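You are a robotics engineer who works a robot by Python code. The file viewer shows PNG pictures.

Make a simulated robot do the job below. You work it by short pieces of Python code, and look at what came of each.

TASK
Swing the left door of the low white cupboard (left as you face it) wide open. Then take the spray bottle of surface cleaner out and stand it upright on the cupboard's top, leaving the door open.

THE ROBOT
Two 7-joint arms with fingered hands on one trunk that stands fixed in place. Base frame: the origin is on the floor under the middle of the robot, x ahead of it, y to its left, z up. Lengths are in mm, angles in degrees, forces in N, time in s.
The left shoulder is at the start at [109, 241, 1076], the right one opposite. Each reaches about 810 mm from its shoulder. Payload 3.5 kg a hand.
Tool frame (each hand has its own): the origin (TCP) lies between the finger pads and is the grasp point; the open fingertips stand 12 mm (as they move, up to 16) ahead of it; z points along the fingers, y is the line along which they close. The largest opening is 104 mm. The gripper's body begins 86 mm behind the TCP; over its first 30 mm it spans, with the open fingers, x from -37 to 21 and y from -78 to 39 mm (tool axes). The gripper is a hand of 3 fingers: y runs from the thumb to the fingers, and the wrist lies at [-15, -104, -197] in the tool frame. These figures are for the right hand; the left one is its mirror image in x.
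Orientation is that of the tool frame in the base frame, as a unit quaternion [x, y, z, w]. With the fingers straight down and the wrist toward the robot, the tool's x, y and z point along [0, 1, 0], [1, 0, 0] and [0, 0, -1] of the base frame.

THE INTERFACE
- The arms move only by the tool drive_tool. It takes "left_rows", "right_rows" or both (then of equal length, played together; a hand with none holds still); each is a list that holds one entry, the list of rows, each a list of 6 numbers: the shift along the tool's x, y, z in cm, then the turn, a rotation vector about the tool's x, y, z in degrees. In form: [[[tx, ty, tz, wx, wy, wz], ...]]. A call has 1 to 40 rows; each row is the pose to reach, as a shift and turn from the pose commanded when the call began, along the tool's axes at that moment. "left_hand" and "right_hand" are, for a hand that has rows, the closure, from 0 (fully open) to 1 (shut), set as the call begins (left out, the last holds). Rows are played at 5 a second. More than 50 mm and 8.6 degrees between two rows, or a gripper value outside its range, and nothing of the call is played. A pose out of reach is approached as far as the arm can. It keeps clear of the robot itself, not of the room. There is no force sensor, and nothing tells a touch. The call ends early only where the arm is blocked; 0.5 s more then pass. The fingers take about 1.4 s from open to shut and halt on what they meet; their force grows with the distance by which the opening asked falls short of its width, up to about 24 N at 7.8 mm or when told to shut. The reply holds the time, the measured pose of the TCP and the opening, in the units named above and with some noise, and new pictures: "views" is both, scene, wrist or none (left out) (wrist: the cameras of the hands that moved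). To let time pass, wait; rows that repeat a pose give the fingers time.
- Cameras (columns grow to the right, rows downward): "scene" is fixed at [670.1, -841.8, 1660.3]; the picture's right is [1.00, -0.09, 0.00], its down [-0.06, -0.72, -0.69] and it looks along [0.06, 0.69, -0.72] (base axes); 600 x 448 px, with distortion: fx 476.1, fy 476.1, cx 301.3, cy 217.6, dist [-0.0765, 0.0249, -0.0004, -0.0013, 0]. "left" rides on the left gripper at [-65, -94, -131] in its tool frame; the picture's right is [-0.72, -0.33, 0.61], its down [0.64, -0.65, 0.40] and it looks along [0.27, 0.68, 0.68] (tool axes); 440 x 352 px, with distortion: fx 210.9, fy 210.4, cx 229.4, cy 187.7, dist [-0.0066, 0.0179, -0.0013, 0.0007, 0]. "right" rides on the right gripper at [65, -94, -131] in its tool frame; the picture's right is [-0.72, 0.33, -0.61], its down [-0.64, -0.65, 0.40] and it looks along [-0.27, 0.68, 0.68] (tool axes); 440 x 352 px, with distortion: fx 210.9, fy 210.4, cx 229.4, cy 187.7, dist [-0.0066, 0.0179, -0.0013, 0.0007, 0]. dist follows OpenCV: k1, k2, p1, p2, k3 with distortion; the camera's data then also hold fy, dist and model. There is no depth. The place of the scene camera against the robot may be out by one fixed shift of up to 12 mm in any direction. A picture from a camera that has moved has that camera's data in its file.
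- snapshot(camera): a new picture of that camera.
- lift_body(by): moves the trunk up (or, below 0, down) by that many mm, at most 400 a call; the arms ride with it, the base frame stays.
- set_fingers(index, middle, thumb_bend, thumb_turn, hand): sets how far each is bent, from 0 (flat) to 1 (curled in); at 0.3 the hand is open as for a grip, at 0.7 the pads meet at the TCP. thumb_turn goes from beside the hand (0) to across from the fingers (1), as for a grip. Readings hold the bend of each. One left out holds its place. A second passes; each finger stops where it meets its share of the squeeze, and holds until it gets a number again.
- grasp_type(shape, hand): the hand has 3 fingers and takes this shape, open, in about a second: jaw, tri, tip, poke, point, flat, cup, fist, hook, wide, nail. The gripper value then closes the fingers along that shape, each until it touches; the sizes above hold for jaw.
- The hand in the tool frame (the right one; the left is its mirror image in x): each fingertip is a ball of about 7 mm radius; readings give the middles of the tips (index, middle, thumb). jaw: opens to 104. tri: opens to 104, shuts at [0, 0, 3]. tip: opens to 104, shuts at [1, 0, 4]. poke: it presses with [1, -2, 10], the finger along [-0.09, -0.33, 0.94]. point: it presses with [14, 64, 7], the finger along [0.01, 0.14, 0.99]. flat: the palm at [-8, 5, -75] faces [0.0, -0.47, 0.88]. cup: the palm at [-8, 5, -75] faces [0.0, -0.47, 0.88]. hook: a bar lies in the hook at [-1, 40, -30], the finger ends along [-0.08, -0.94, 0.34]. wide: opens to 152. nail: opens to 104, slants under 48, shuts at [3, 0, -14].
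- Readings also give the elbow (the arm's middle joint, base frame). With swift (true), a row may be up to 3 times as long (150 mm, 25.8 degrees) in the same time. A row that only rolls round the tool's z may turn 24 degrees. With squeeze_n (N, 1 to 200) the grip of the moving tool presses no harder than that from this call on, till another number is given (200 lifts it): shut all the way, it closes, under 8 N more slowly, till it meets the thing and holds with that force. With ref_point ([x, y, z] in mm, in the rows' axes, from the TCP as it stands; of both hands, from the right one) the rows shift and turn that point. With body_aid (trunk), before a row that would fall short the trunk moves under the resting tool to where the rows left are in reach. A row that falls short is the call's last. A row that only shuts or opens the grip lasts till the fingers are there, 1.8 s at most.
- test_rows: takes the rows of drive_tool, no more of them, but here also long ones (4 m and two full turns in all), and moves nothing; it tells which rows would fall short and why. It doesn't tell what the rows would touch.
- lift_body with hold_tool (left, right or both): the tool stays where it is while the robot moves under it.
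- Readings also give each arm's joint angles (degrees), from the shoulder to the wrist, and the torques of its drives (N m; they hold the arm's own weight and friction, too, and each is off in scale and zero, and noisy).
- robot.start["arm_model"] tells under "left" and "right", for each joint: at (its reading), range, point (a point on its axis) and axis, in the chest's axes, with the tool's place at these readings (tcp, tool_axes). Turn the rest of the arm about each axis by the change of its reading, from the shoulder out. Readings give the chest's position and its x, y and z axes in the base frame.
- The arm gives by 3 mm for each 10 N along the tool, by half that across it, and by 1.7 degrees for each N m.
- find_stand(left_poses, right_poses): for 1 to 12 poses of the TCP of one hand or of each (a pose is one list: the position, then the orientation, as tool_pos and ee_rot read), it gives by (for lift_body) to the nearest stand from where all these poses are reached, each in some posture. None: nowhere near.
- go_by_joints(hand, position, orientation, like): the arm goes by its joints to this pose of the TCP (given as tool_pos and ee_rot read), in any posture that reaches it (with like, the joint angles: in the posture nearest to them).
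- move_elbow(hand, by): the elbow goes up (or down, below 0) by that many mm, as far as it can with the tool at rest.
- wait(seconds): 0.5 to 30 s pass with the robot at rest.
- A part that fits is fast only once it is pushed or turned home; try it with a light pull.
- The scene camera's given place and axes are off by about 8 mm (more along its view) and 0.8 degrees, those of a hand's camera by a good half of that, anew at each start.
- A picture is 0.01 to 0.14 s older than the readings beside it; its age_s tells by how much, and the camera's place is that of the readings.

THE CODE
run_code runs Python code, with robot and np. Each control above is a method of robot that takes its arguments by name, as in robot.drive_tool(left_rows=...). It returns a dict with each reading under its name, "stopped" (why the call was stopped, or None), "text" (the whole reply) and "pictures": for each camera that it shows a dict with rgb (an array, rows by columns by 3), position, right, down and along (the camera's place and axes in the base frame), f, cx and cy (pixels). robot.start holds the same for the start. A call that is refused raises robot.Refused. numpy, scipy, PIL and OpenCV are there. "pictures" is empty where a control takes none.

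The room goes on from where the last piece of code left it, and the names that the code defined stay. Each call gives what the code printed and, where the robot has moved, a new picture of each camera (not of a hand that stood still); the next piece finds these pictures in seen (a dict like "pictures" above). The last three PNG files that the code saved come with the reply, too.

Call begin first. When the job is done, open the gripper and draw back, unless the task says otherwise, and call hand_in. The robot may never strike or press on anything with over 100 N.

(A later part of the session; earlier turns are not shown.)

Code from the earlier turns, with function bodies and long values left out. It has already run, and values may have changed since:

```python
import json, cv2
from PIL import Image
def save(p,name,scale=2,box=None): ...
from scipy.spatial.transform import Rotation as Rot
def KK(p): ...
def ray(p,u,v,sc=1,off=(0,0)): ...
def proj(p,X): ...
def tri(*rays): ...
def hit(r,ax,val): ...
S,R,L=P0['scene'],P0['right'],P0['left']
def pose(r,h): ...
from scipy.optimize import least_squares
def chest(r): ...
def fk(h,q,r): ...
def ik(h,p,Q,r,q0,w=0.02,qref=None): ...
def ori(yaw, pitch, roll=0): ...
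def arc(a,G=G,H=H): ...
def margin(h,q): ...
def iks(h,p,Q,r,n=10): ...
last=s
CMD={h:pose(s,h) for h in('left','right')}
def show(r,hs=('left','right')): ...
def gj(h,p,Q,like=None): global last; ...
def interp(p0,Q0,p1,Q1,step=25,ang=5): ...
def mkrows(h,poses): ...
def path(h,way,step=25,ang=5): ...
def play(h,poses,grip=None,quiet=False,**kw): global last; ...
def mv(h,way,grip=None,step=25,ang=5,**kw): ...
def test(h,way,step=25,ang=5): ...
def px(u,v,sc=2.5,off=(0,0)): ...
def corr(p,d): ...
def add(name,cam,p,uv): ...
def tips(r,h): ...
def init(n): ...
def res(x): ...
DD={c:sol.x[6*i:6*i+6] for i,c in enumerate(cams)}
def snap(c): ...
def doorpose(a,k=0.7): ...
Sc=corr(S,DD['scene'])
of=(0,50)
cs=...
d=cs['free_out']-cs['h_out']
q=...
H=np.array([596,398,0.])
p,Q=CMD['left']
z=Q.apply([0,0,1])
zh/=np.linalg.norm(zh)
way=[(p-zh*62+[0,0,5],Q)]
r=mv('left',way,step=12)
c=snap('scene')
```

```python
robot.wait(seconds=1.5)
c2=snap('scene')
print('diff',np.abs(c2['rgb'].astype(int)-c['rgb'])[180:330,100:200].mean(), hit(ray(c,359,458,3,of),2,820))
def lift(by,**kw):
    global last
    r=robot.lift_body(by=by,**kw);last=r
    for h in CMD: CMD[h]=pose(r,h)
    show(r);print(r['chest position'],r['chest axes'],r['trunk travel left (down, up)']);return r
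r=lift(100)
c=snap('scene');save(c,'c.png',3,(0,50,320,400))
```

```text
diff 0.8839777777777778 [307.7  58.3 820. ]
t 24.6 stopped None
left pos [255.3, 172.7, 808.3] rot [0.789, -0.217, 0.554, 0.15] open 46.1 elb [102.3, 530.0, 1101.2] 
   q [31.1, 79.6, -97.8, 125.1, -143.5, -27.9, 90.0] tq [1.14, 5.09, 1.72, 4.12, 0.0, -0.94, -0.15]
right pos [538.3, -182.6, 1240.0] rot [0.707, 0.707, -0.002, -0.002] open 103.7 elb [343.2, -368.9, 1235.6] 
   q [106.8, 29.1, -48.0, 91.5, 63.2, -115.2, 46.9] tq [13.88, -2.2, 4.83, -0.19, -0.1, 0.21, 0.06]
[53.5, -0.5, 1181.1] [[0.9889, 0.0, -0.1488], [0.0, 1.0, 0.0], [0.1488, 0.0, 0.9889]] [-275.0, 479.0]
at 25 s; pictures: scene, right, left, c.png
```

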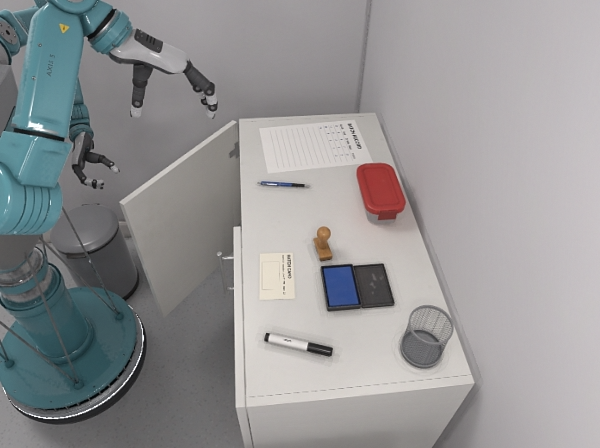

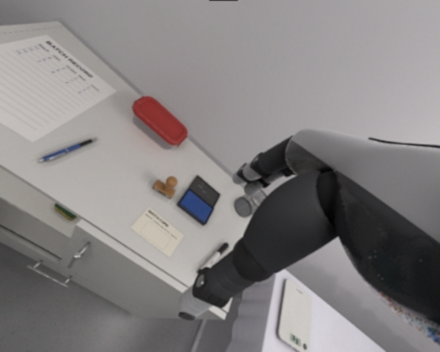

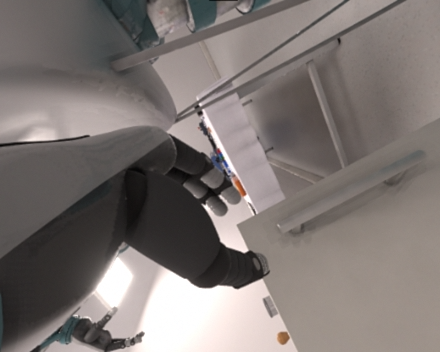

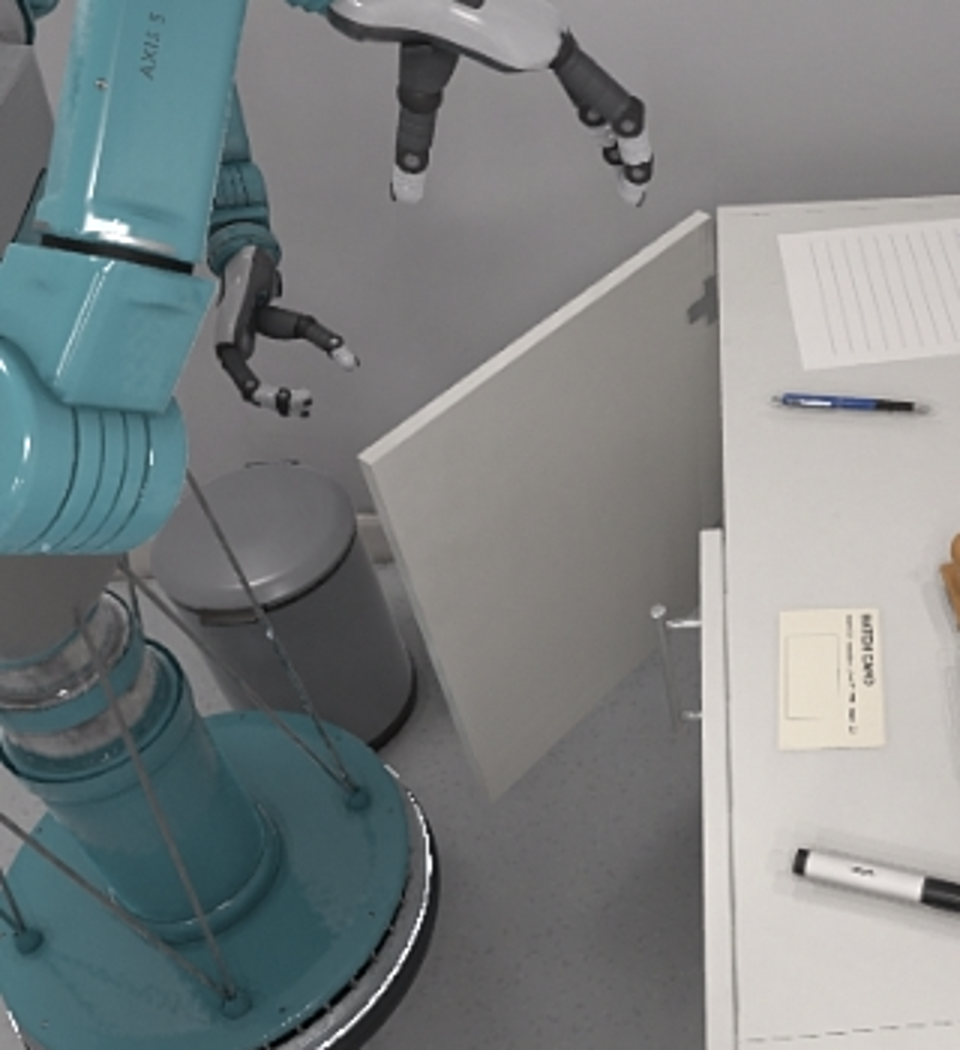

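```python
r=lift(100)
Qd=Rot.from_matrix(np.array([[0,1,0],[1,0,0],[0,0,-1.]]).T)
def strad(a,rad=340,z=800,off=9,yaw=None):
    Rz=Rot.from_euler('z',-a,degrees=True)
    return H+Rz.apply([off,-rad,z]),Rot.from_euler('z',-(a if yaw is None else yaw),degrees=True)*Qd
qc=np.array(last['left_joint angles'])
for rad in (340,):
  for q0 in iks('left',*strad(40.3,rad,880),last,10):
    q=q0;print('---',q0.round(),'elbow',fk('left',q0,last)[0][3].round())
    for a in (40,60,80,100):
        p,Q=strad(a,rad);q,e=ik('left',p,Q,last,q,0.02,q);P,_=fk('left',q,last)
        print(a,p,q.round(),round(e,1),'elbow',P[3].round(),'wrist',P[5].round())
```

```text
t 26.4 stopped None
left pos [254.5, 173.6, 908.1] rot [0.789, -0.217, 0.554, 0.151] open 46.1 elb [82.0, 527.8, 1198.4] 
   q [31.3, 78.2, -97.6, 123.2, -145.8, -26.7, 96.5] tq [1.63, 4.85, 2.32, 4.01, -0.01, -0.98, -0.1]
right pos [537.8, -183.0, 1340.6] rot [0.707, 0.707, -0.002, -0.002] open 103.7 elb [326.1, -347.1, 1330.0] 
   q [100.3, 24.7, -44.0, 84.7, 56.0, -115.2, 40.6] tq [14.6, -1.94, 4.38, 0.43, -0.07, 0.25, 0.05]
[26.9, 0.3, 1279.6] [[0.9971, 0.0, -0.0763], [0.0, 1.0, -0.0001], [0.0763, 0.0001, 0.9971]] [-375.0, 379.0]
--- [   2.    8.  -11.  121. -157.   82.  158.] elbow [ 60. 279. 978.]
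40 [384.3 131.8 800. ] [  -2.    7.  -11.  108. -157.   67.  151.] 0.0 elbow [ 41. 270. 977.] wrist [314. 210. 997.]
60 [306.1 220.2 800. ] [ -13.   27.   -4.  114. -128.   67.  129.] 0.0 elbow [  -7.  376. 1012.] wrist [267. 318. 997.]
80 [262.7 330.1 800. ] [-19.  47.   1. 104. -99.  69.  98.] 0.0 elbow [  -8.  460. 1076.] wrist [259. 436. 997.]
100 [259.6 448.2 800. ] [ -6.  61. -10.  79. -81.  79.  64.] 0.0 elbow [  47.  501. 1123.] wrist [293. 548. 997.]
--- [ 52.  52. -84. 121.  30. -50.  41.] elbow [ 202.  461. 1140.]
40 [384.3 131.8 800. ] [ 41.  46. -81. 108.  22. -41.  38.] 0.0 elbow [ 187.  439. 1097.] wrist [314. 210. 997.]
60 [306.1 220.2 800. ] [ 44.  66. -91. 114.  45. -21.   3.] 0.0 elbow [ 140.  505. 1163.] wrist [267. 318. 997.]
80 [262.7 330.1 800. ] [ 20.  77. -66. 104. 113. -32. -88.] 0.1 elbow [  84.  529. 1194.] wrist [259. 435. 997.]
100 [259.6 448.2 800. ] [  15.   75.  -51.   79.  121.  -63. -123.] 0.0 elbow [  84.  526. 1182.] wrist [293. 548. 997.]
--- [ 34.  48. -62. 121.  32. -57.  27.] elbow [ 166.  450. 1094.]
40 [384.3 131.8 800. ] [ 28.  43. -64. 108.  25. -46.  24.] 0.0 elbow [ 152.  429. 1065.] wrist [314. 210. 997.]
60 [306.1 220.2 800. ] [ 29.  65. -73. 114.  51. -26.  -8.] 0.0 elbow [ 117.  503. 1144.] wrist [267. 318. 997.]
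80 [262.7 330.1 800. ] [  9.  76. -52. 104. 109. -35. -85.] 0.1 elbow [  73.  528. 1184.] wrist [259. 436. 997.]
100 [259.6 448.2 800. ] [   8.   73.  -40.   79.  117.  -66. -121.] 0.0 elbow [  76.  523. 1172.] wrist [293. 548. 997.]
--- [ 22.  42. -46. 121.  32. -63.  16.] elbow [ 137.  428. 1057.]
40 [384.3 131.8 800. ] [ 18.  38. -50. 108.  27. -50.  13.] 0.0 elbow [ 123.  411. 1039.] wrist [314. 210. 997.]
60 [306.1 220.2 800. ] [ 16.  63. -58. 114.  55. -31. -17.] 0.0 elbow [  95.  498. 1125.] wrist [267. 318. 997.]
80 [262.7 330.1 800. ] [ -1.  73. -38. 104. 104. -39. -83.] 0.0 elbow [  59.  524. 1171.] wrist [259. 436. 997.]
100 [259.6 448.2 800. ] [   2.   70.  -30.   79.  112.  -69. -119.] 0.0 elbow [  67.  519. 1160.] wrist [293. 548. 997.]
--- [  9.  29. -28. 121.  30. -72.  -1.] elbow [  95.  374. 1010.]
40 [384.3 131.8 800. ] [  7.  28. -33. 108.  27. -57.  -4.] 0.0 elbow [  84.  369. 1006.] wrist [314. 210. 997.]
60 [306.1 220.2 800. ] [ -1.  54. -34. 114.  57. -42. -29.] 0.0 elbow [  54.  476. 1087.] wrist [267. 318. 997.]
80 [262.7 330.1 800. ] [-14.  64. -18. 104.  94. -50. -81.] 0.0 elbow [  28.  508. 1136.] wrist [259. 436. 997.]
100 [259.6 448.2 800. ] [  -4.   65.  -17.   79.  105.  -75. -117.] 0.0 elbow [  54.  510. 1139.] wrist [293. 548. 997.]
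at 26 s; pictures: scene, right, left
```

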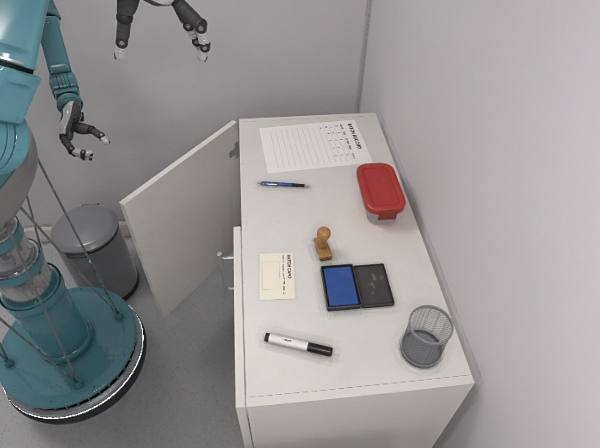

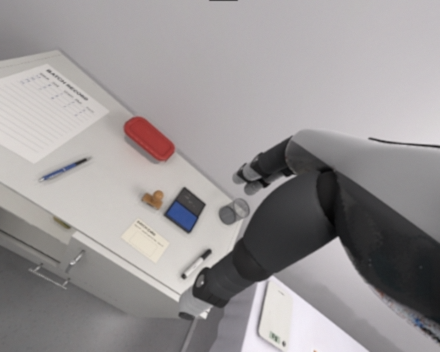

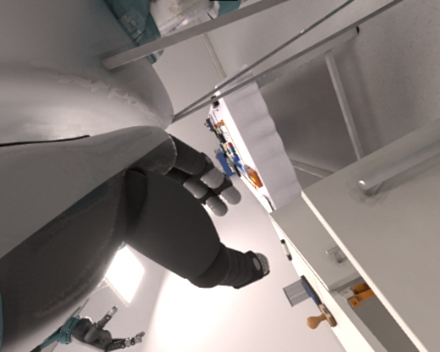

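```python
def jpath(h,q1,n=9):
    q0=np.array(last[h+'_joint angles']);sx=1 if h=='left' else -1
    for t in np.linspace(0,1,n):
        P,T=fk(h,q0+(q1-q0)*t,last)
        print(round(t,2),'elb',P[3].round(),'wr',P[5].round(),'tcp',P[7].round(),'fing',(P[7]+T.apply([0,70,10])).round(),'th',(P[7]+T.apply([0,-65,10])).round(),'cam',(P[7]+T.apply([-65*sx,-94,-131])).round())
p,Q=strad(40.3,340,920)
q1,e=ik('left',p,Q,last,np.array([52,52,-84,121,30,-50,41.]),0.02,np.array([52,52,-84,121,30,-50,41.]));print(q1,e)
jpath('left',q1)
test('left',[(p,Q)])
```

```text
[ 53.6  53.7 -78.9 126.7  35.5 -55.6  39. ] 0.012226051274244431
0.0 elb [  84.  530. 1196.] wr [152. 354. 990.] tcp [254. 172. 908.] fing [226. 107. 905.] th [295. 224. 905.] cam [177. 327. 892.]
0.12 elb [  97.  525. 1185.] wr [178. 336. 996.] tcp [315. 170. 934.] fing [302. 100. 942.] th [343. 227. 921.] cam [205. 300. 902.]
0.25 elb [ 110.  519. 1176.] wr [ 204.  317. 1006.] tcp [369. 177. 952.] fing [373. 108. 970.] th [383. 236. 929.] cam [231. 275. 914.]
0.38 elb [ 125.  512. 1168.] wr [ 227.  299. 1018.] tcp [413. 188. 959.] fing [432. 125. 983.] th [411. 246. 929.] cam [254. 252. 929.]
0.5 elb [ 140.  504. 1161.] wr [ 249.  281. 1034.] tcp [441. 198. 955.] fing [476. 142. 980.] th [425. 252. 920.] cam [271. 230. 945.]
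0.62 elb [ 155.  496. 1156.] wr [ 269.  263. 1051.] tcp [453. 200. 942.] fing [499. 151. 963.] th [423. 247. 908.] cam [281. 208. 964.]
0.75 elb [ 171.  487. 1153.] wr [ 286.  245. 1072.] tcp [447. 189. 927.] fing [501. 145. 940.] th [406. 232. 898.] cam [284. 185. 986.]
0.88 elb [ 187.  477. 1151.] wr [ 301.  228. 1094.] tcp [423. 165. 917.] fing [480. 123. 919.] th [375. 206. 897.] cam [ 279.  163. 1015.]
1.0 elb [ 203.  467. 1151.] wr [ 313.  212. 1117.] tcp [383. 133. 920.] fing [436.  88. 910.] th [333. 175. 910.] cam [ 269.  144. 1051.]
every row is in reach
left fingertips at the last pose, as now bent (base frame): [[402.0, 108.0, 917.0], [413.0, 121.0, 917.0], [359.0, 152.0, 918.0]]
at 26 s; pictures: scene
```

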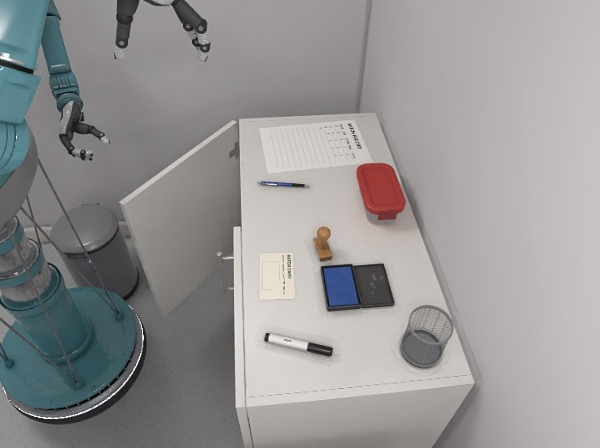

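```python
r=gj('left',p,Q,q1)
r=mv('left',[strad(40.3,340,860)],grip=0.45)
a=snap('left');c=snap('scene')
def mark(p,Xs,name,sc=2.5,box=None):
    im=Image.fromarray(p['rgb'])
    if box: im=im.crop(box)
    im=np.array(im.resize((int(im.width*sc),int(im.height*sc)),Image.BICUBIC))
    o=np.array(box[:2]) if box else np.zeros(2)
    for uv in proj(p,Xs):
        u,v=(uv-o+0.5)*sc-0.5
        if abs(u)<5000 and abs(v)<5000: cv2.circle(im,(int(round(u)),int(round(v))),3,(255,0,0),-1)
    Image.fromarray(im).save(name)
def doorpts(a): return [strad(a,rr,820,off)[0] for rr in (0,100,200,300,340,400,444) for off in (0,18)]
mark(a,doorpts(40.3),'a.png');mark(c,doorpts(40.3),'c.png',3,(0,50,320,400))
```

```text
t 30.6 stopped None
left pos [383.0, 132.6, 919.6] rot [0.907, 0.421, -0.001, 0.0] open 46.1 elb [204.6, 463.8, 1151.8] 
   q [53.2, 53.6, -78.9, 126.5, 35.2, -55.5, 39.2] tq [5.61, 0.6, 5.21, 2.54, -0.18, 0.46, -0.11]
t 31.6 stopped None
left pos [382.1, 132.3, 858.5] rot [0.907, 0.422, -0.001, -0.001] open 55.8 elb [195.9, 453.7, 1125.7] 
   q [46.6, 50.6, -80.7, 118.1, 27.8, -48.5, 38.9] tq [4.85, 0.95, 5.1, 3.49, -0.29, 0.62, -0.08]
   err [-0.9 -0.6 -1.5] ang [0.1 0.2 0.2]
at 32 s; pictures: scene, left, a.png, c.png
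```

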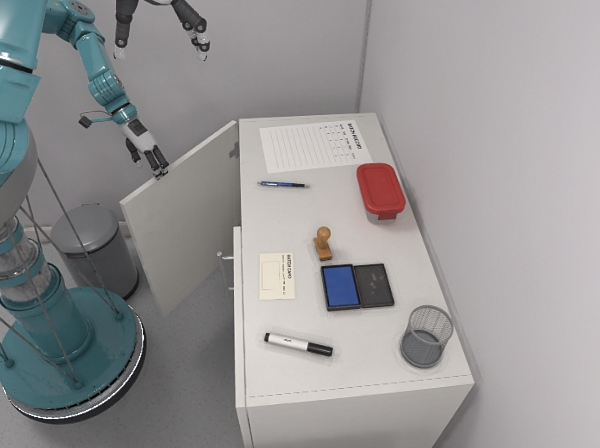

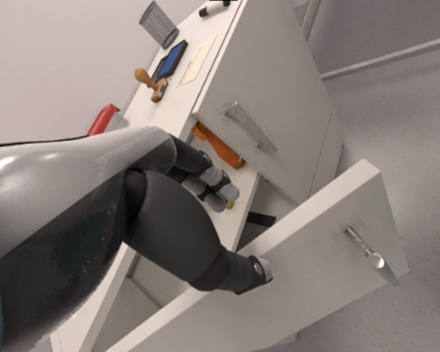

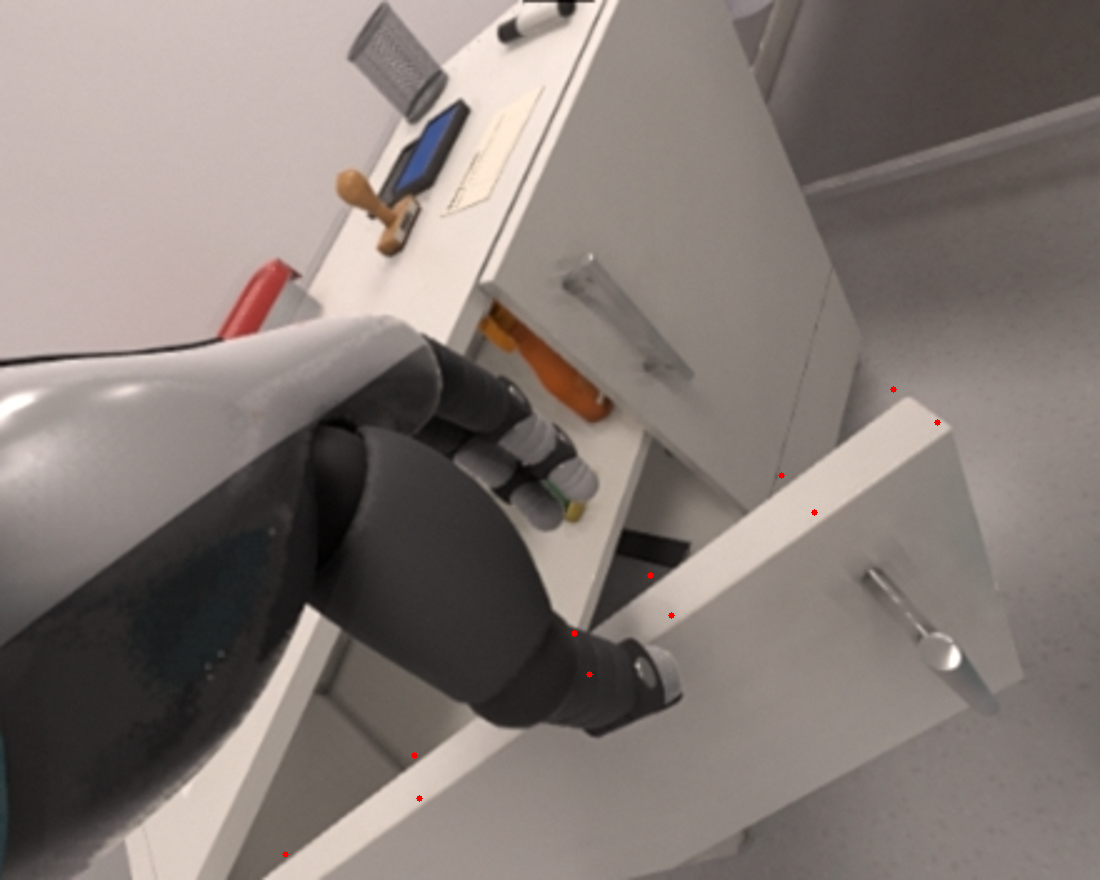

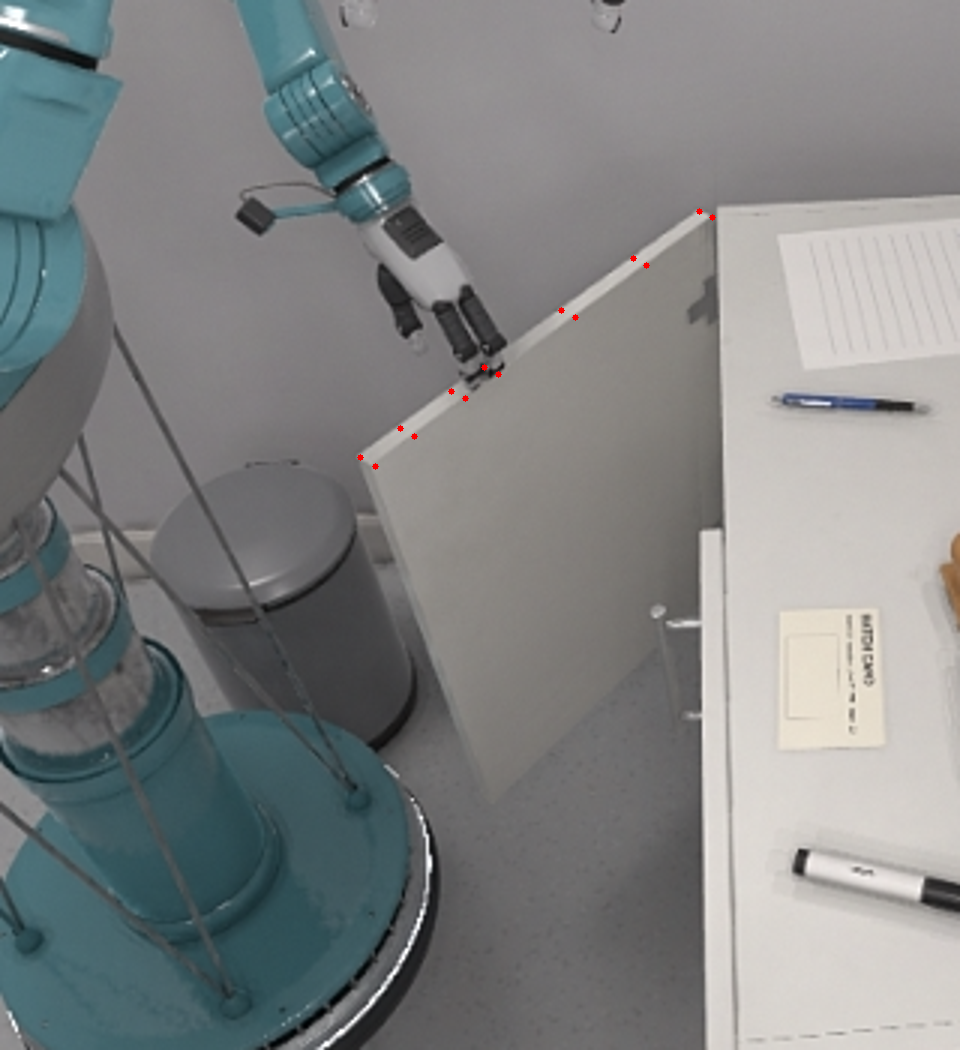

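```python
La=a
print(*tri(ray(a,955,430,2.5),ray(c,359,458,3,of)))
r=mv('left',[strad(40.3,340,795,7)],step=15,quiet=True)
r=play('left',[CMD['left']]*2,grip=0.72,quiet=True);print(r['left_opening'])
ps=[strad(a_,340,795,7,yaw=min(a_,60+0.6*(a_-60))) for a_ in [41,42]+list(np.arange(44,74,2.))+[73.5,74.5,75]]
print(robot.test_rows(left_rows=[mkrows('left',ps)])['text'])
r=play('left',ps)
print(r['left_fingertips'])
a=snap('left');c=snap('scene')
mark(a,doorpts(75),'a.png');mark(c,doorpts(75),'c.png',3,(0,50,320,400))
```

```text
[305.6  60.9 817.3] [1.1 1.1]
   err [-0.5  1.5  0.8] ang [0.1 0.2 0.2]
   err [-0.6  1.3  1.1] ang [0.1 0.2 0.2]
29.1
every row is in reach
left fingertips at the last pose, as now bent (base frame): [[271.0, 281.0, 791.0], [287.0, 288.0, 792.0], [262.0, 324.0, 792.0]]
t 39.7 stopped None
left pos [270.3, 303.8, 794.8] rot [0.983, 0.184, 0.002, 0.001] open 29.7 elb [71.2, 525.5, 1177.8] 
   q [8.0, 74.3, -53.6, 108.6, 94.4, -24.7, -63.4] tq [1.83, 6.32, 4.28, 2.24, 0.35, 0.34, -0.15]
   err [ 0.9  0.6 -0.2] ang [-0.1 -0.2  0.2]
[[-5.7, 20.8, 4.1], [10.3, 20.8, 3.0], [0.5, -22.4, 2.7]]
at 40 s; pictures: scene, left, a.png, c.png
```

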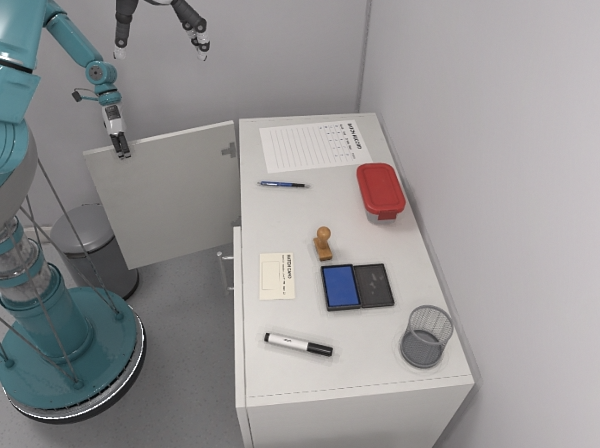

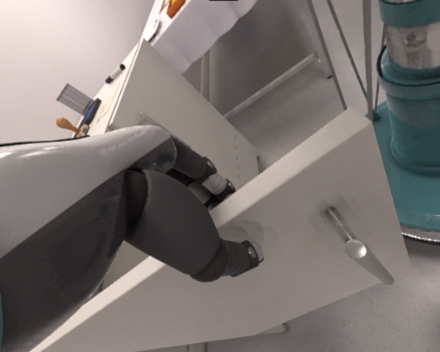

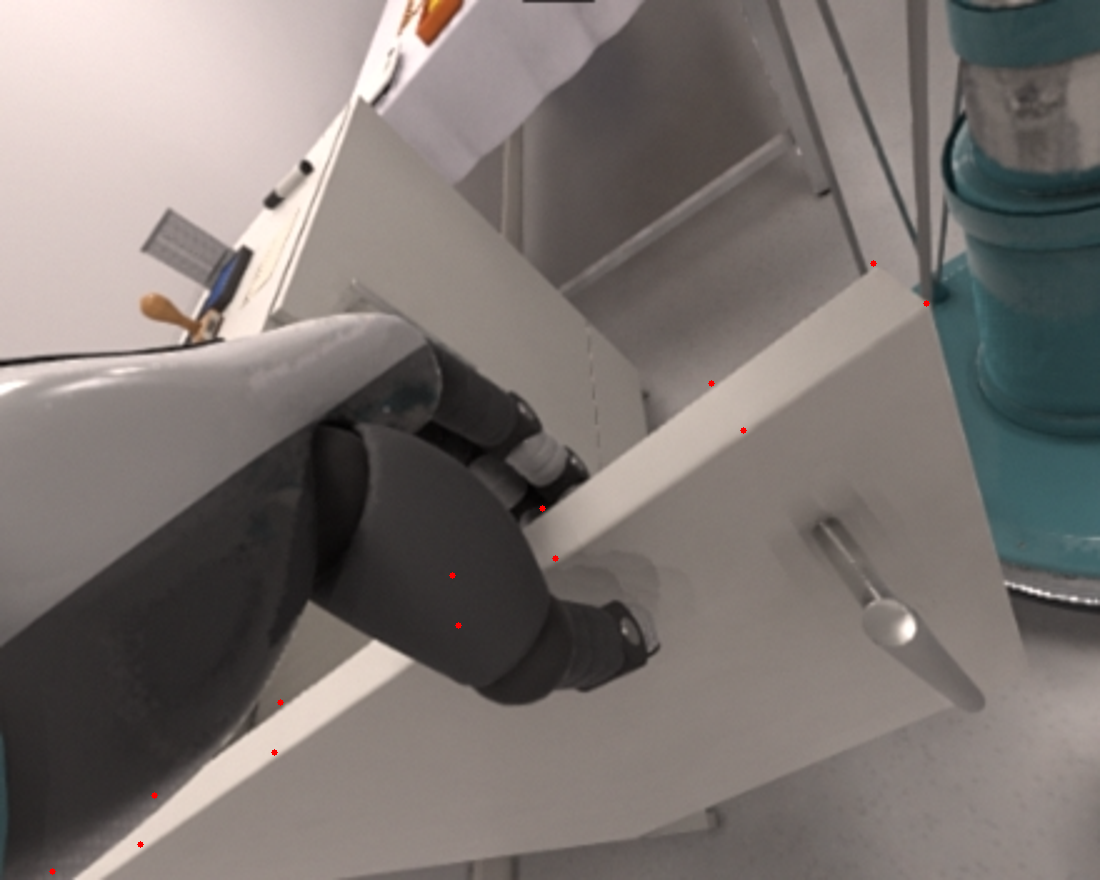

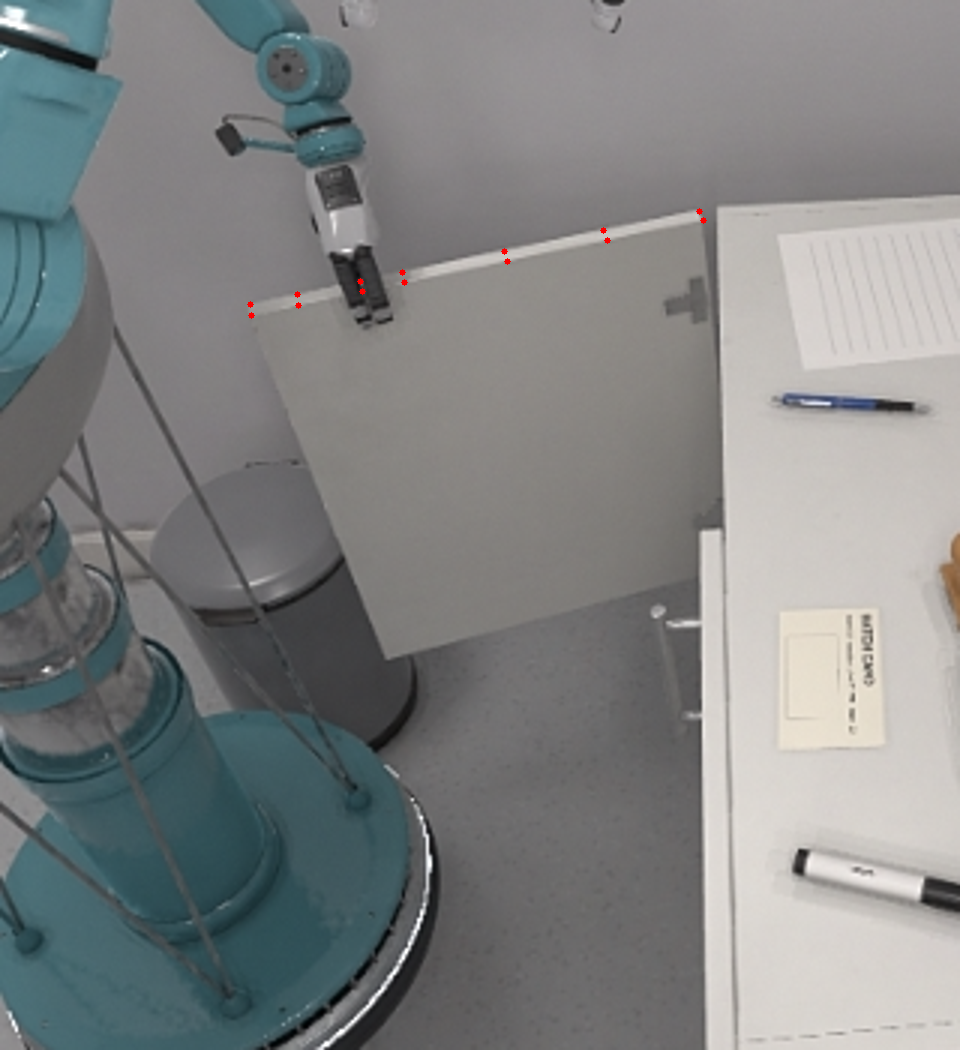

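```python
base=[(417,680),(415,702),(403,728),(378,750)]
lid=[(152,552),(165,508),(205,475),(262,462),(320,470),(352,500),(356,530),(335,572),(290,602),(235,612),(180,598)]
def f(x):
    e=[np.linalg.norm(hit(ray(c,u,v,3,of),2,5)[:2]-x[:2])-x[2] for u,v in base]
    e+=[np.linalg.norm(hit(ray(c,u,v,3,of),2,x[3])[:2]-x[:2])-x[2] for u,v in lid]
    return e
o_=least_squares(f,[0,430,120,350]);print(o_.x,np.round(o_.fun,1))
for a_ in (80,85,90,95,100,105):
    p_=strad(a_,444,0,0)[0];print(a_,p_,np.linalg.norm(p_[:2]-o_.x[:2])-o_.x[2])
print(hit(ray(c,388,659,3,of),1,strad(75,444,0,18)[0][1]))
```

```text
[ -7.3 434.7 130.6 349.5] [-5.2 -2.5  1.9  0.9 -7.6  4.9 10.3 -0.  -5.  -4.5  0.1  7.8  7.9 -0.3 -8.7]
80 [158.7 320.9   0. ] 70.72370566211072
85 [153.7 359.3   0. ] 47.189432536394264
90 [152. 398.   0.] 32.88447650955496
95 [153.7 436.7   0. ] 30.405349575384577
100 [158.7 475.1   0. ] 40.285524289852816
105 [167.1 512.9   0. ] 60.55332216652195
[172.2 265.7 289.6]
at 40 s; pictures: none, as the robot has not moved
```

```python
def sp(a_): return strad(a_,340,795,7,yaw=min(a_,60+0.6*(a_-60)))
r=play('left',[sp(x) for x in (76,77.5,79,81,83,85,86.5,87.5,88)])
print(r['left_fingertips'])
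for x in (90,92,94):
    r=play('left',[sp(x-1),sp(x)],quiet=True);print(x,r['left_fingertips'],r['left_opening'],r['left_joint torques'],r['left_elbow'])
    e=np.linalg.norm(pose(r,'left')[0]-CMD['left'][0])
    if e>3 or r['left_fingertips'][0][1]>23.5 or r['left_fingertips'][1][1]>23.5: print('resist');break
a=snap('left');c=snap('scene')
mark(a,doorpts(x),'a.png');mark(c,doorpts(x),'c.png',3,(0,50,320,400))
```

```text
t 41.7 stopped None
left pos [257.9, 378.9, 795.8] rot [0.993, 0.116, 0.0, 0.002] open 29.7 elb [62.2, 531.9, 1194.7] 
   q [0.7, 78.2, -44.9, 97.1, 122.5, -36.2, -99.6] tq [1.68, 7.59, 4.18, 1.09, 0.38, -0.27, -0.11]
   err [ 1.4 -0.2  0.8] ang [-0.2 -0.   0.1]
[[-5.7, 20.8, 4.1], [10.3, 20.8, 3.0], [0.5, -22.4, 2.7]]
   err [0.3 0.3 0.9] ang [ 0.   0.  -0.1]
90 [[-5.7, 20.8, 4.1], [10.3, 20.8, 3.0], [0.5, -22.4, 2.7]] 29.7 [2.22, 7.12, 4.25, 0.88, 0.43, -0.36, -0.15] [59.3, 532.5, 1202.2]
   err [-0.3 -0.6  0.1] ang [ 0.  0. -0.]
92 [[-5.7, 20.8, 4.1], [10.3, 20.8, 3.0], [0.5, -22.4, 2.7]] 29.7 [1.57, 8.08, 4.35, 0.7, 0.46, -0.33, -0.15] [61.3, 529.1, 1197.8]
   err [ 0.6 -0.1  0.7] ang [-0.2 -0.   0. ]
94 [[-5.7, 20.8, 4.1], [10.3, 20.8, 3.0], [0.5, -22.4, 2.7]] 29.7 [2.23, 8.27, 4.04, 0.95, 0.33, -0.22, -0.09] [60.0, 529.7, 1193.0]
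at 44 s; pictures: scene, left, a.png, c.png
```

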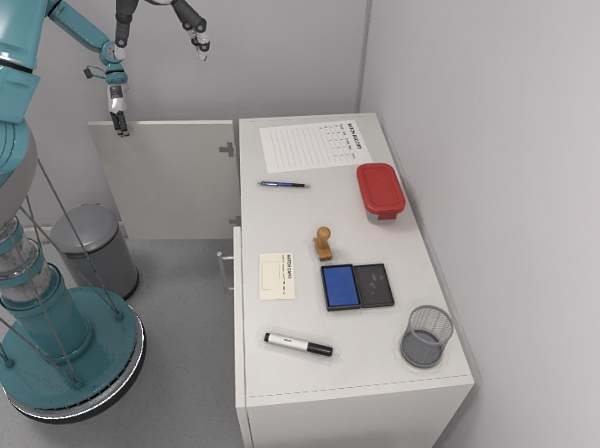

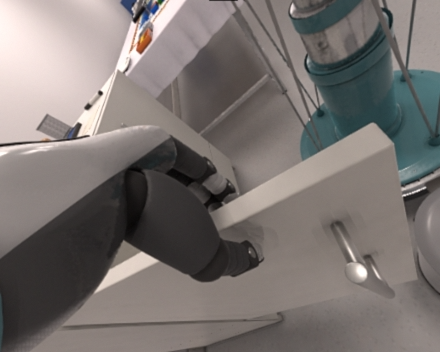

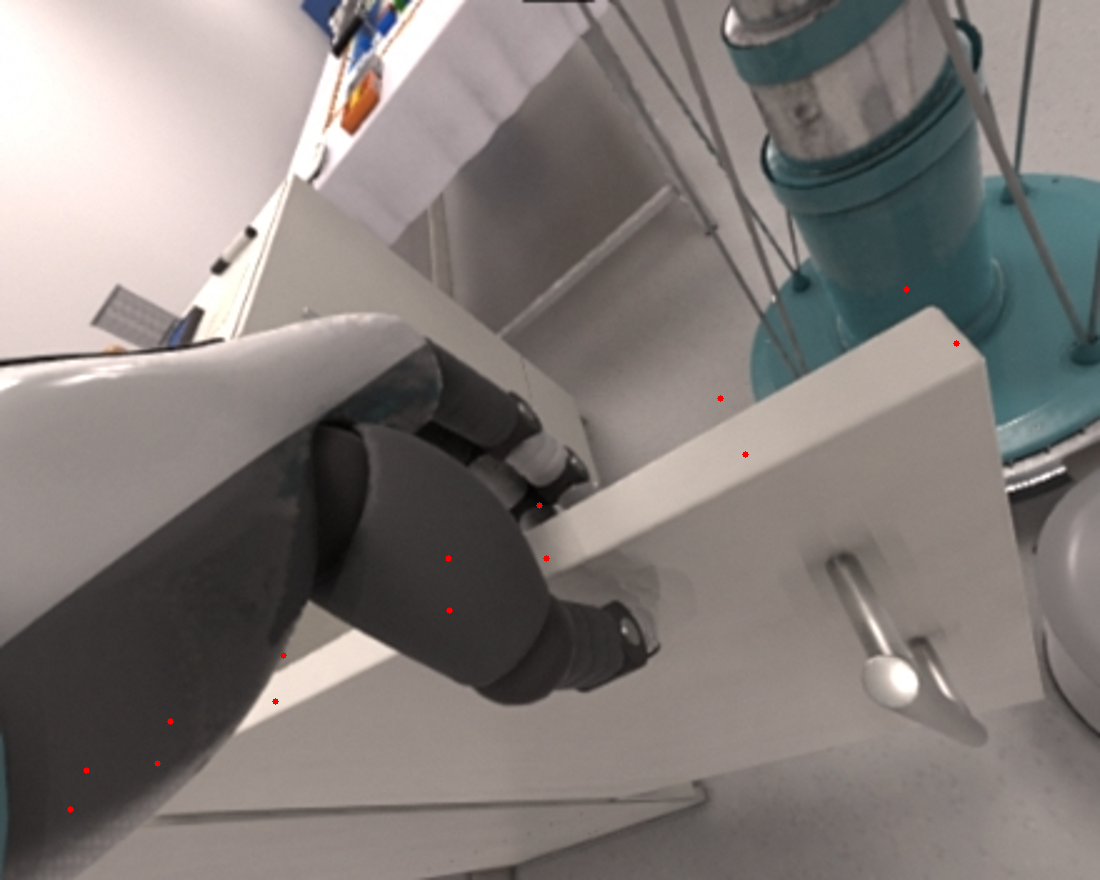

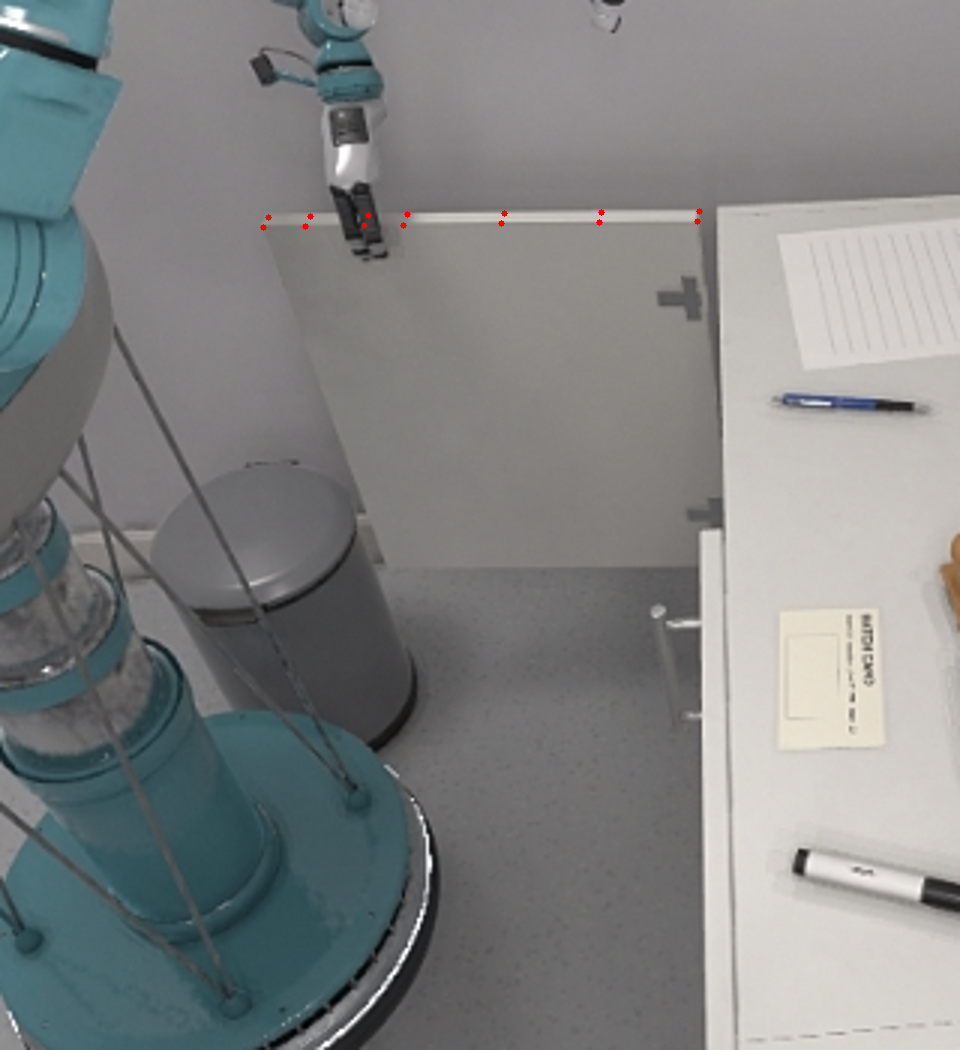

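```python
for x in (96,98,100,101.5,103):
    r=play('left',[sp(x-1),sp(x)],quiet=True);print(x,r['left_fingertips'],r['left_opening'],r['left_joint torques'],r['left_elbow'])
    e=np.linalg.norm(pose(r,'left')[0]-CMD['left'][0])
    if e>2.6 or r['left_fingertips'][0][1]>22 or r['left_fingertips'][1][1]>22: print('resist');break
a=snap('left');c=snap('scene')
mark(a,doorpts(x),'a.png');mark(c,doorpts(x),'c.png',3,(0,50,320,400))
```

```text
err [0.8 0.1 1.3] ang [-0.2 -0.   0.2]
96 [[-5.7, 20.8, 4.1], [10.3, 20.8, 3.0], [0.5, -22.4, 2.7]] 29.7 [2.07, 7.63, 4.26, 0.53, 0.38, -0.34, -0.09] [64.8, 530.8, 1194.1]
   err [-1.2 -1.  -0.7] ang [-0.1 -0.1  0.1]
98 [[-5.7, 20.8, 4.1], [10.3, 20.8, 3.0], [0.5, -22.4, 2.7]] 29.7 [2.34, 7.76, 4.52, 0.24, 0.41, -0.48, -0.13] [62.1, 530.3, 1192.5]
   err [ 0.9 -0.2  0.2] ang [-0.2 -0.1  0.2]
100 [[-5.7, 20.8, 4.1], [10.3, 20.8, 3.0], [0.5, -22.4, 2.7]] 29.7 [2.29, 7.99, 4.3, 0.42, 0.33, -0.39, -0.08] [64.9, 528.9, 1185.1]
   err [-0.3 -0.   0.1] ang [-0.1 -0.1  0.2]
101.5 [[-5.7, 20.8, 4.1], [10.3, 20.8, 3.0], [0.5, -22.4, 2.7]] 29.8 [2.46, 8.17, 4.33, 0.11, 0.41, -0.44, -0.1] [66.7, 529.7, 1185.6]
   err [0.4 0.2 0.6] ang [-0.3 -0.  -0.3]
103 [[-5.7, 20.8, 4.1], [10.3, 20.8, 3.0], [0.5, -22.4, 2.7]] 29.8 [2.51, 8.15, 4.4, 0.1, 0.36, -0.46, -0.08] [70.8, 525.5, 1179.3]
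at 49 s; pictures: scene, left, a.png, c.png
```

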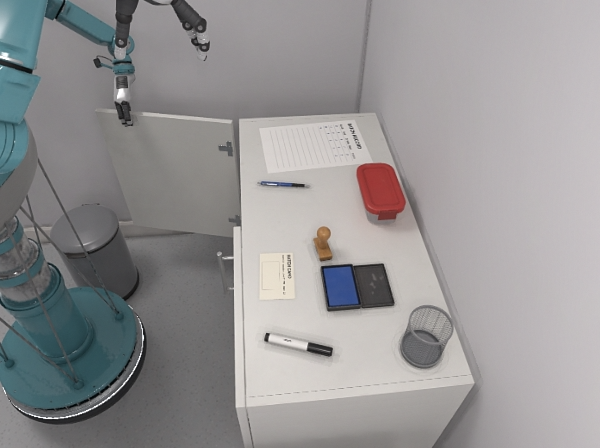

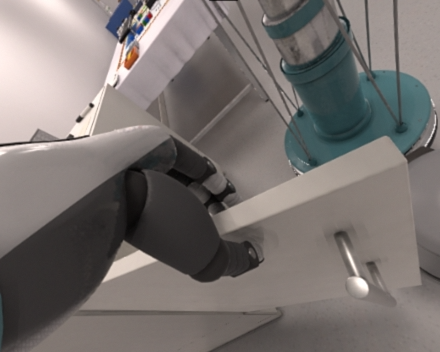

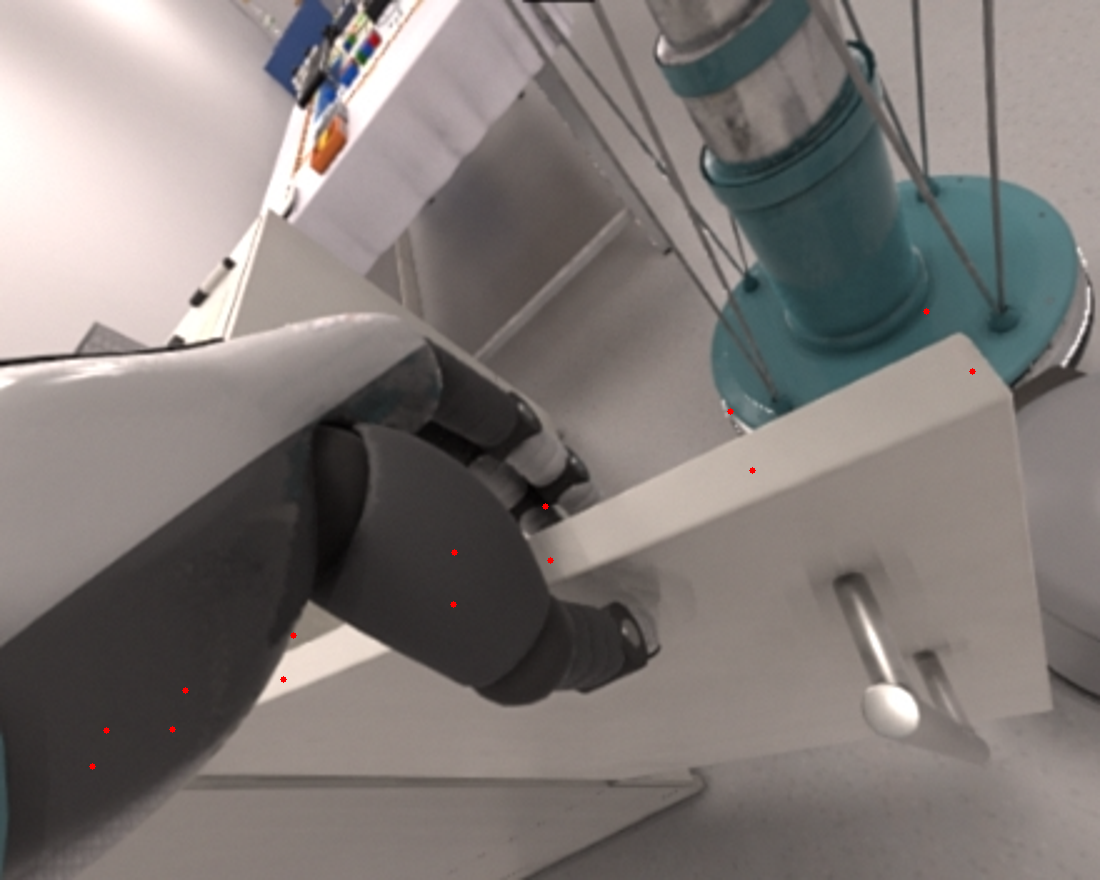

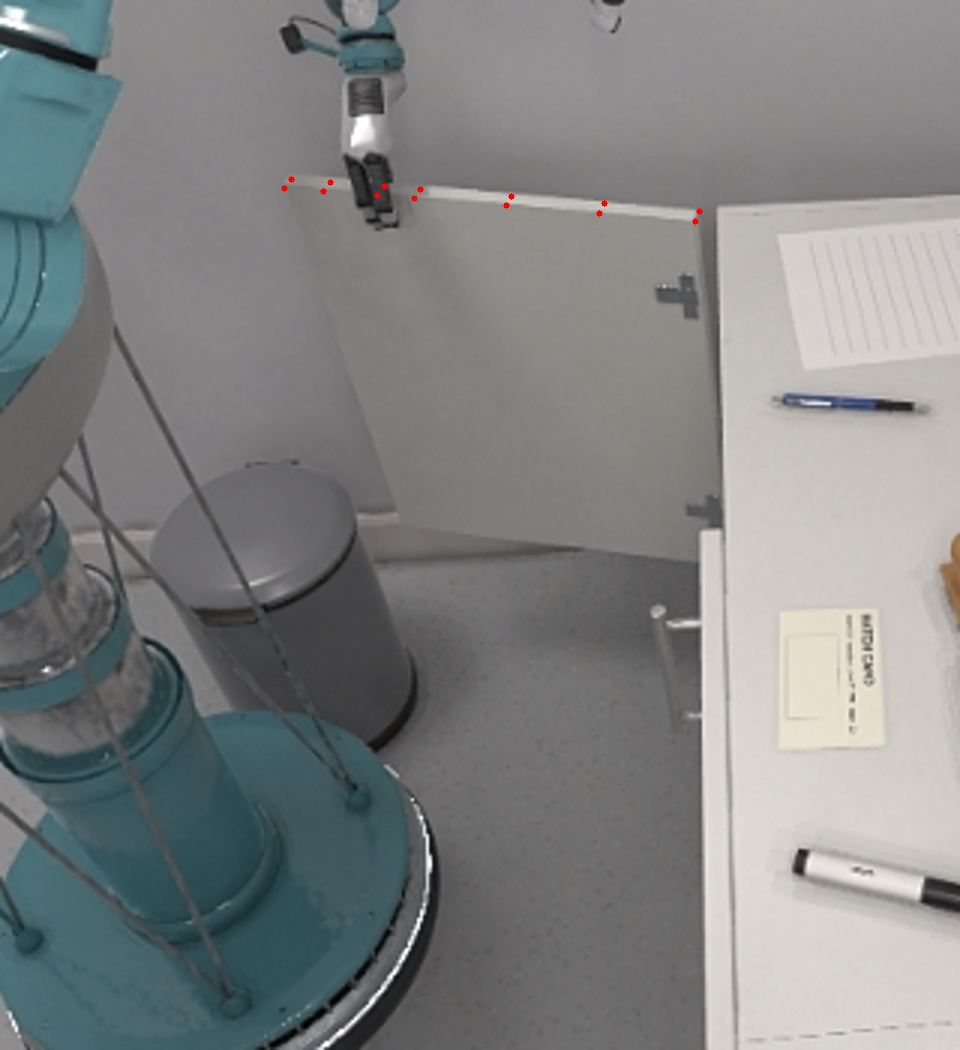

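```python
p,Q=CMD['left']
r=play('left',[CMD['left']]*2,grip=0.45,quiet=True)
r=mv('left',[(p+[0,0,110],Q)],quiet=True)
tgt=np.array([440,170,920.]);Qv=ori(0,20,180)
way=[(tgt,Qv)]
test('left',way)
q=np.array(last['left_joint angles'])
for pp,QQ in path('left',way)[::3]:
    q,e=ik('left',pp,QQ,last,q,0.03,q);P,_=fk('left',q,last);print(pp,q.round(),round(e,1),P[3].round(),P[5].round())
```

```text
err [0.2 0.  0.5] ang [-0.2  0.1 -0.3]
   err [ 1.1  0.2 -0.1] ang [ 0.1 -0.1 -0.1]
every row is in reach
left fingertips at the last pose, as now bent (base frame): [[442.0, 135.0, 913.0], [448.0, 135.0, 929.0], [443.0, 206.0, 919.0]]
[274.9 447.8 906. ] [   8.   97.  -47.   99.  143.  -48. -119.] 0.0 [  65.  542. 1298.] [ 267.  552. 1103.]
[310.3 388.3 909. ] [  17.   97.  -56.  112.  142.  -29. -123.] 0.1 [  60.  543. 1293.] [ 256.  492. 1100.]
[345.7 328.8 912. ] [  18.   91.  -58.  120.  131.  -11. -122.] 0.1 [  66.  543. 1266.] [ 248.  431. 1085.]
[381.  269.2 915. ] [  47.   82.  -90.  124.  138.    7. -140.] 0.3 [  93.  536. 1228.] [ 245.  372. 1060.]
[416.4 209.7 918. ] [  46.   70.  -93.  122.  125.   22. -139.] 0.0 [ 131.  514. 1181.] [ 251.  313. 1027.]
at 51 s; pictures: scene, left
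```

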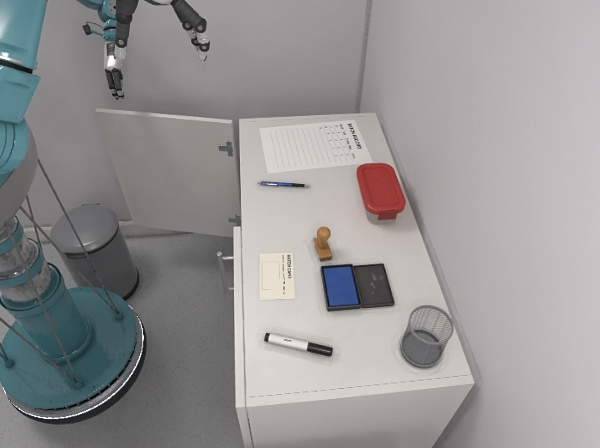

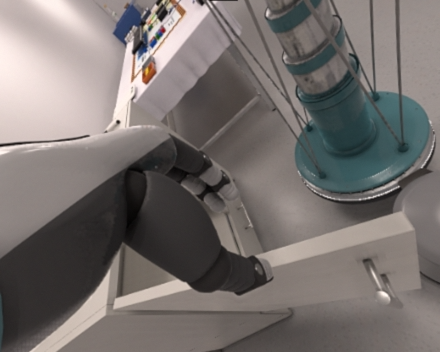

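```python
qref=np.array([35,55,-70,122,-40,-20,10.])
q1,e=ik('left',tgt,Qv,last,qref,0.03,qref);print(q1,e)
jpath('left',q1)
```

```text
[ 19.2  58.1 -62.2 117.3 -53.2 -18.2  20.8] 0.0319106391977406
0.0 elb [  71.  542. 1294.] wr [ 271.  572. 1101.] tcp [264. 467. 904.] fing [269. 397. 894.] th [259. 532. 894.] cam [ 192.  556. 1035.]
0.12 elb [  68.  542. 1269.] wr [ 266.  544. 1072.] tcp [239. 484. 858.] fing [241. 418. 833.] th [236. 550. 862.] cam [ 182.  544. 1011.]
0.25 elb [  67.  541. 1243.] wr [ 264.  512. 1047.] tcp [244. 496. 824.] fing [245. 437. 787.] th [242. 560. 842.] cam [182. 526. 984.]
0.38 elb [  68.  536. 1218.] wr [ 263.  476. 1026.] tcp [274. 493. 803.] fing [280. 439. 758.] th [270. 553. 829.] cam [190. 502. 956.]
0.5 elb [  72.  530. 1193.] wr [ 263.  438. 1011.] tcp [320. 467. 797.] fing [335. 415. 750.] th [313. 526. 825.] cam [207. 470. 928.]
0.62 elb [  78.  521. 1170.] wr [ 263.  397. 1001.] tcp [372. 416. 806.] fing [394. 363. 765.] th [361. 476. 831.] cam [231. 430. 907.]
0.75 elb [  86.  511. 1147.] wr [263. 356. 996.] tcp [415. 344. 832.] fing [440. 285. 803.] th [405. 407. 848.] cam [257. 380. 894.]
0.88 elb [  95.  498. 1126.] wr [262. 315. 996.] tcp [440. 259. 872.] fing [460. 193. 856.] th [437. 324. 878.] cam [280. 324. 894.]
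1.0 elb [ 106.  483. 1107.] wr [ 260.  274. 1002.] tcp [440. 170. 920.] fing [449. 100. 917.] th [449. 235. 917.] cam [295. 264. 904.]
at 51 s; pictures: none, as the robot has not moved
```

```python
r=mv('left',way,step=20,ang=4)
```

```text
t 55.4 stopped None
left pos [439.5, 170.2, 919.5] rot [0.818, 0.0, 0.575, -0.001] open 55.5 elb [38.5, 435.9, 1051.8] 
   q [-3.8, 43.8, -30.3, 117.2, 24.0, -10.7, -70.1] tq [2.33, 2.87, 3.22, 5.16, 0.07, 0.94, -0.13]
   err [-0.5  0.2 -0.5] ang [ 0.1 -0.2  0.1]
at 55 s; pictures: scene, left
```

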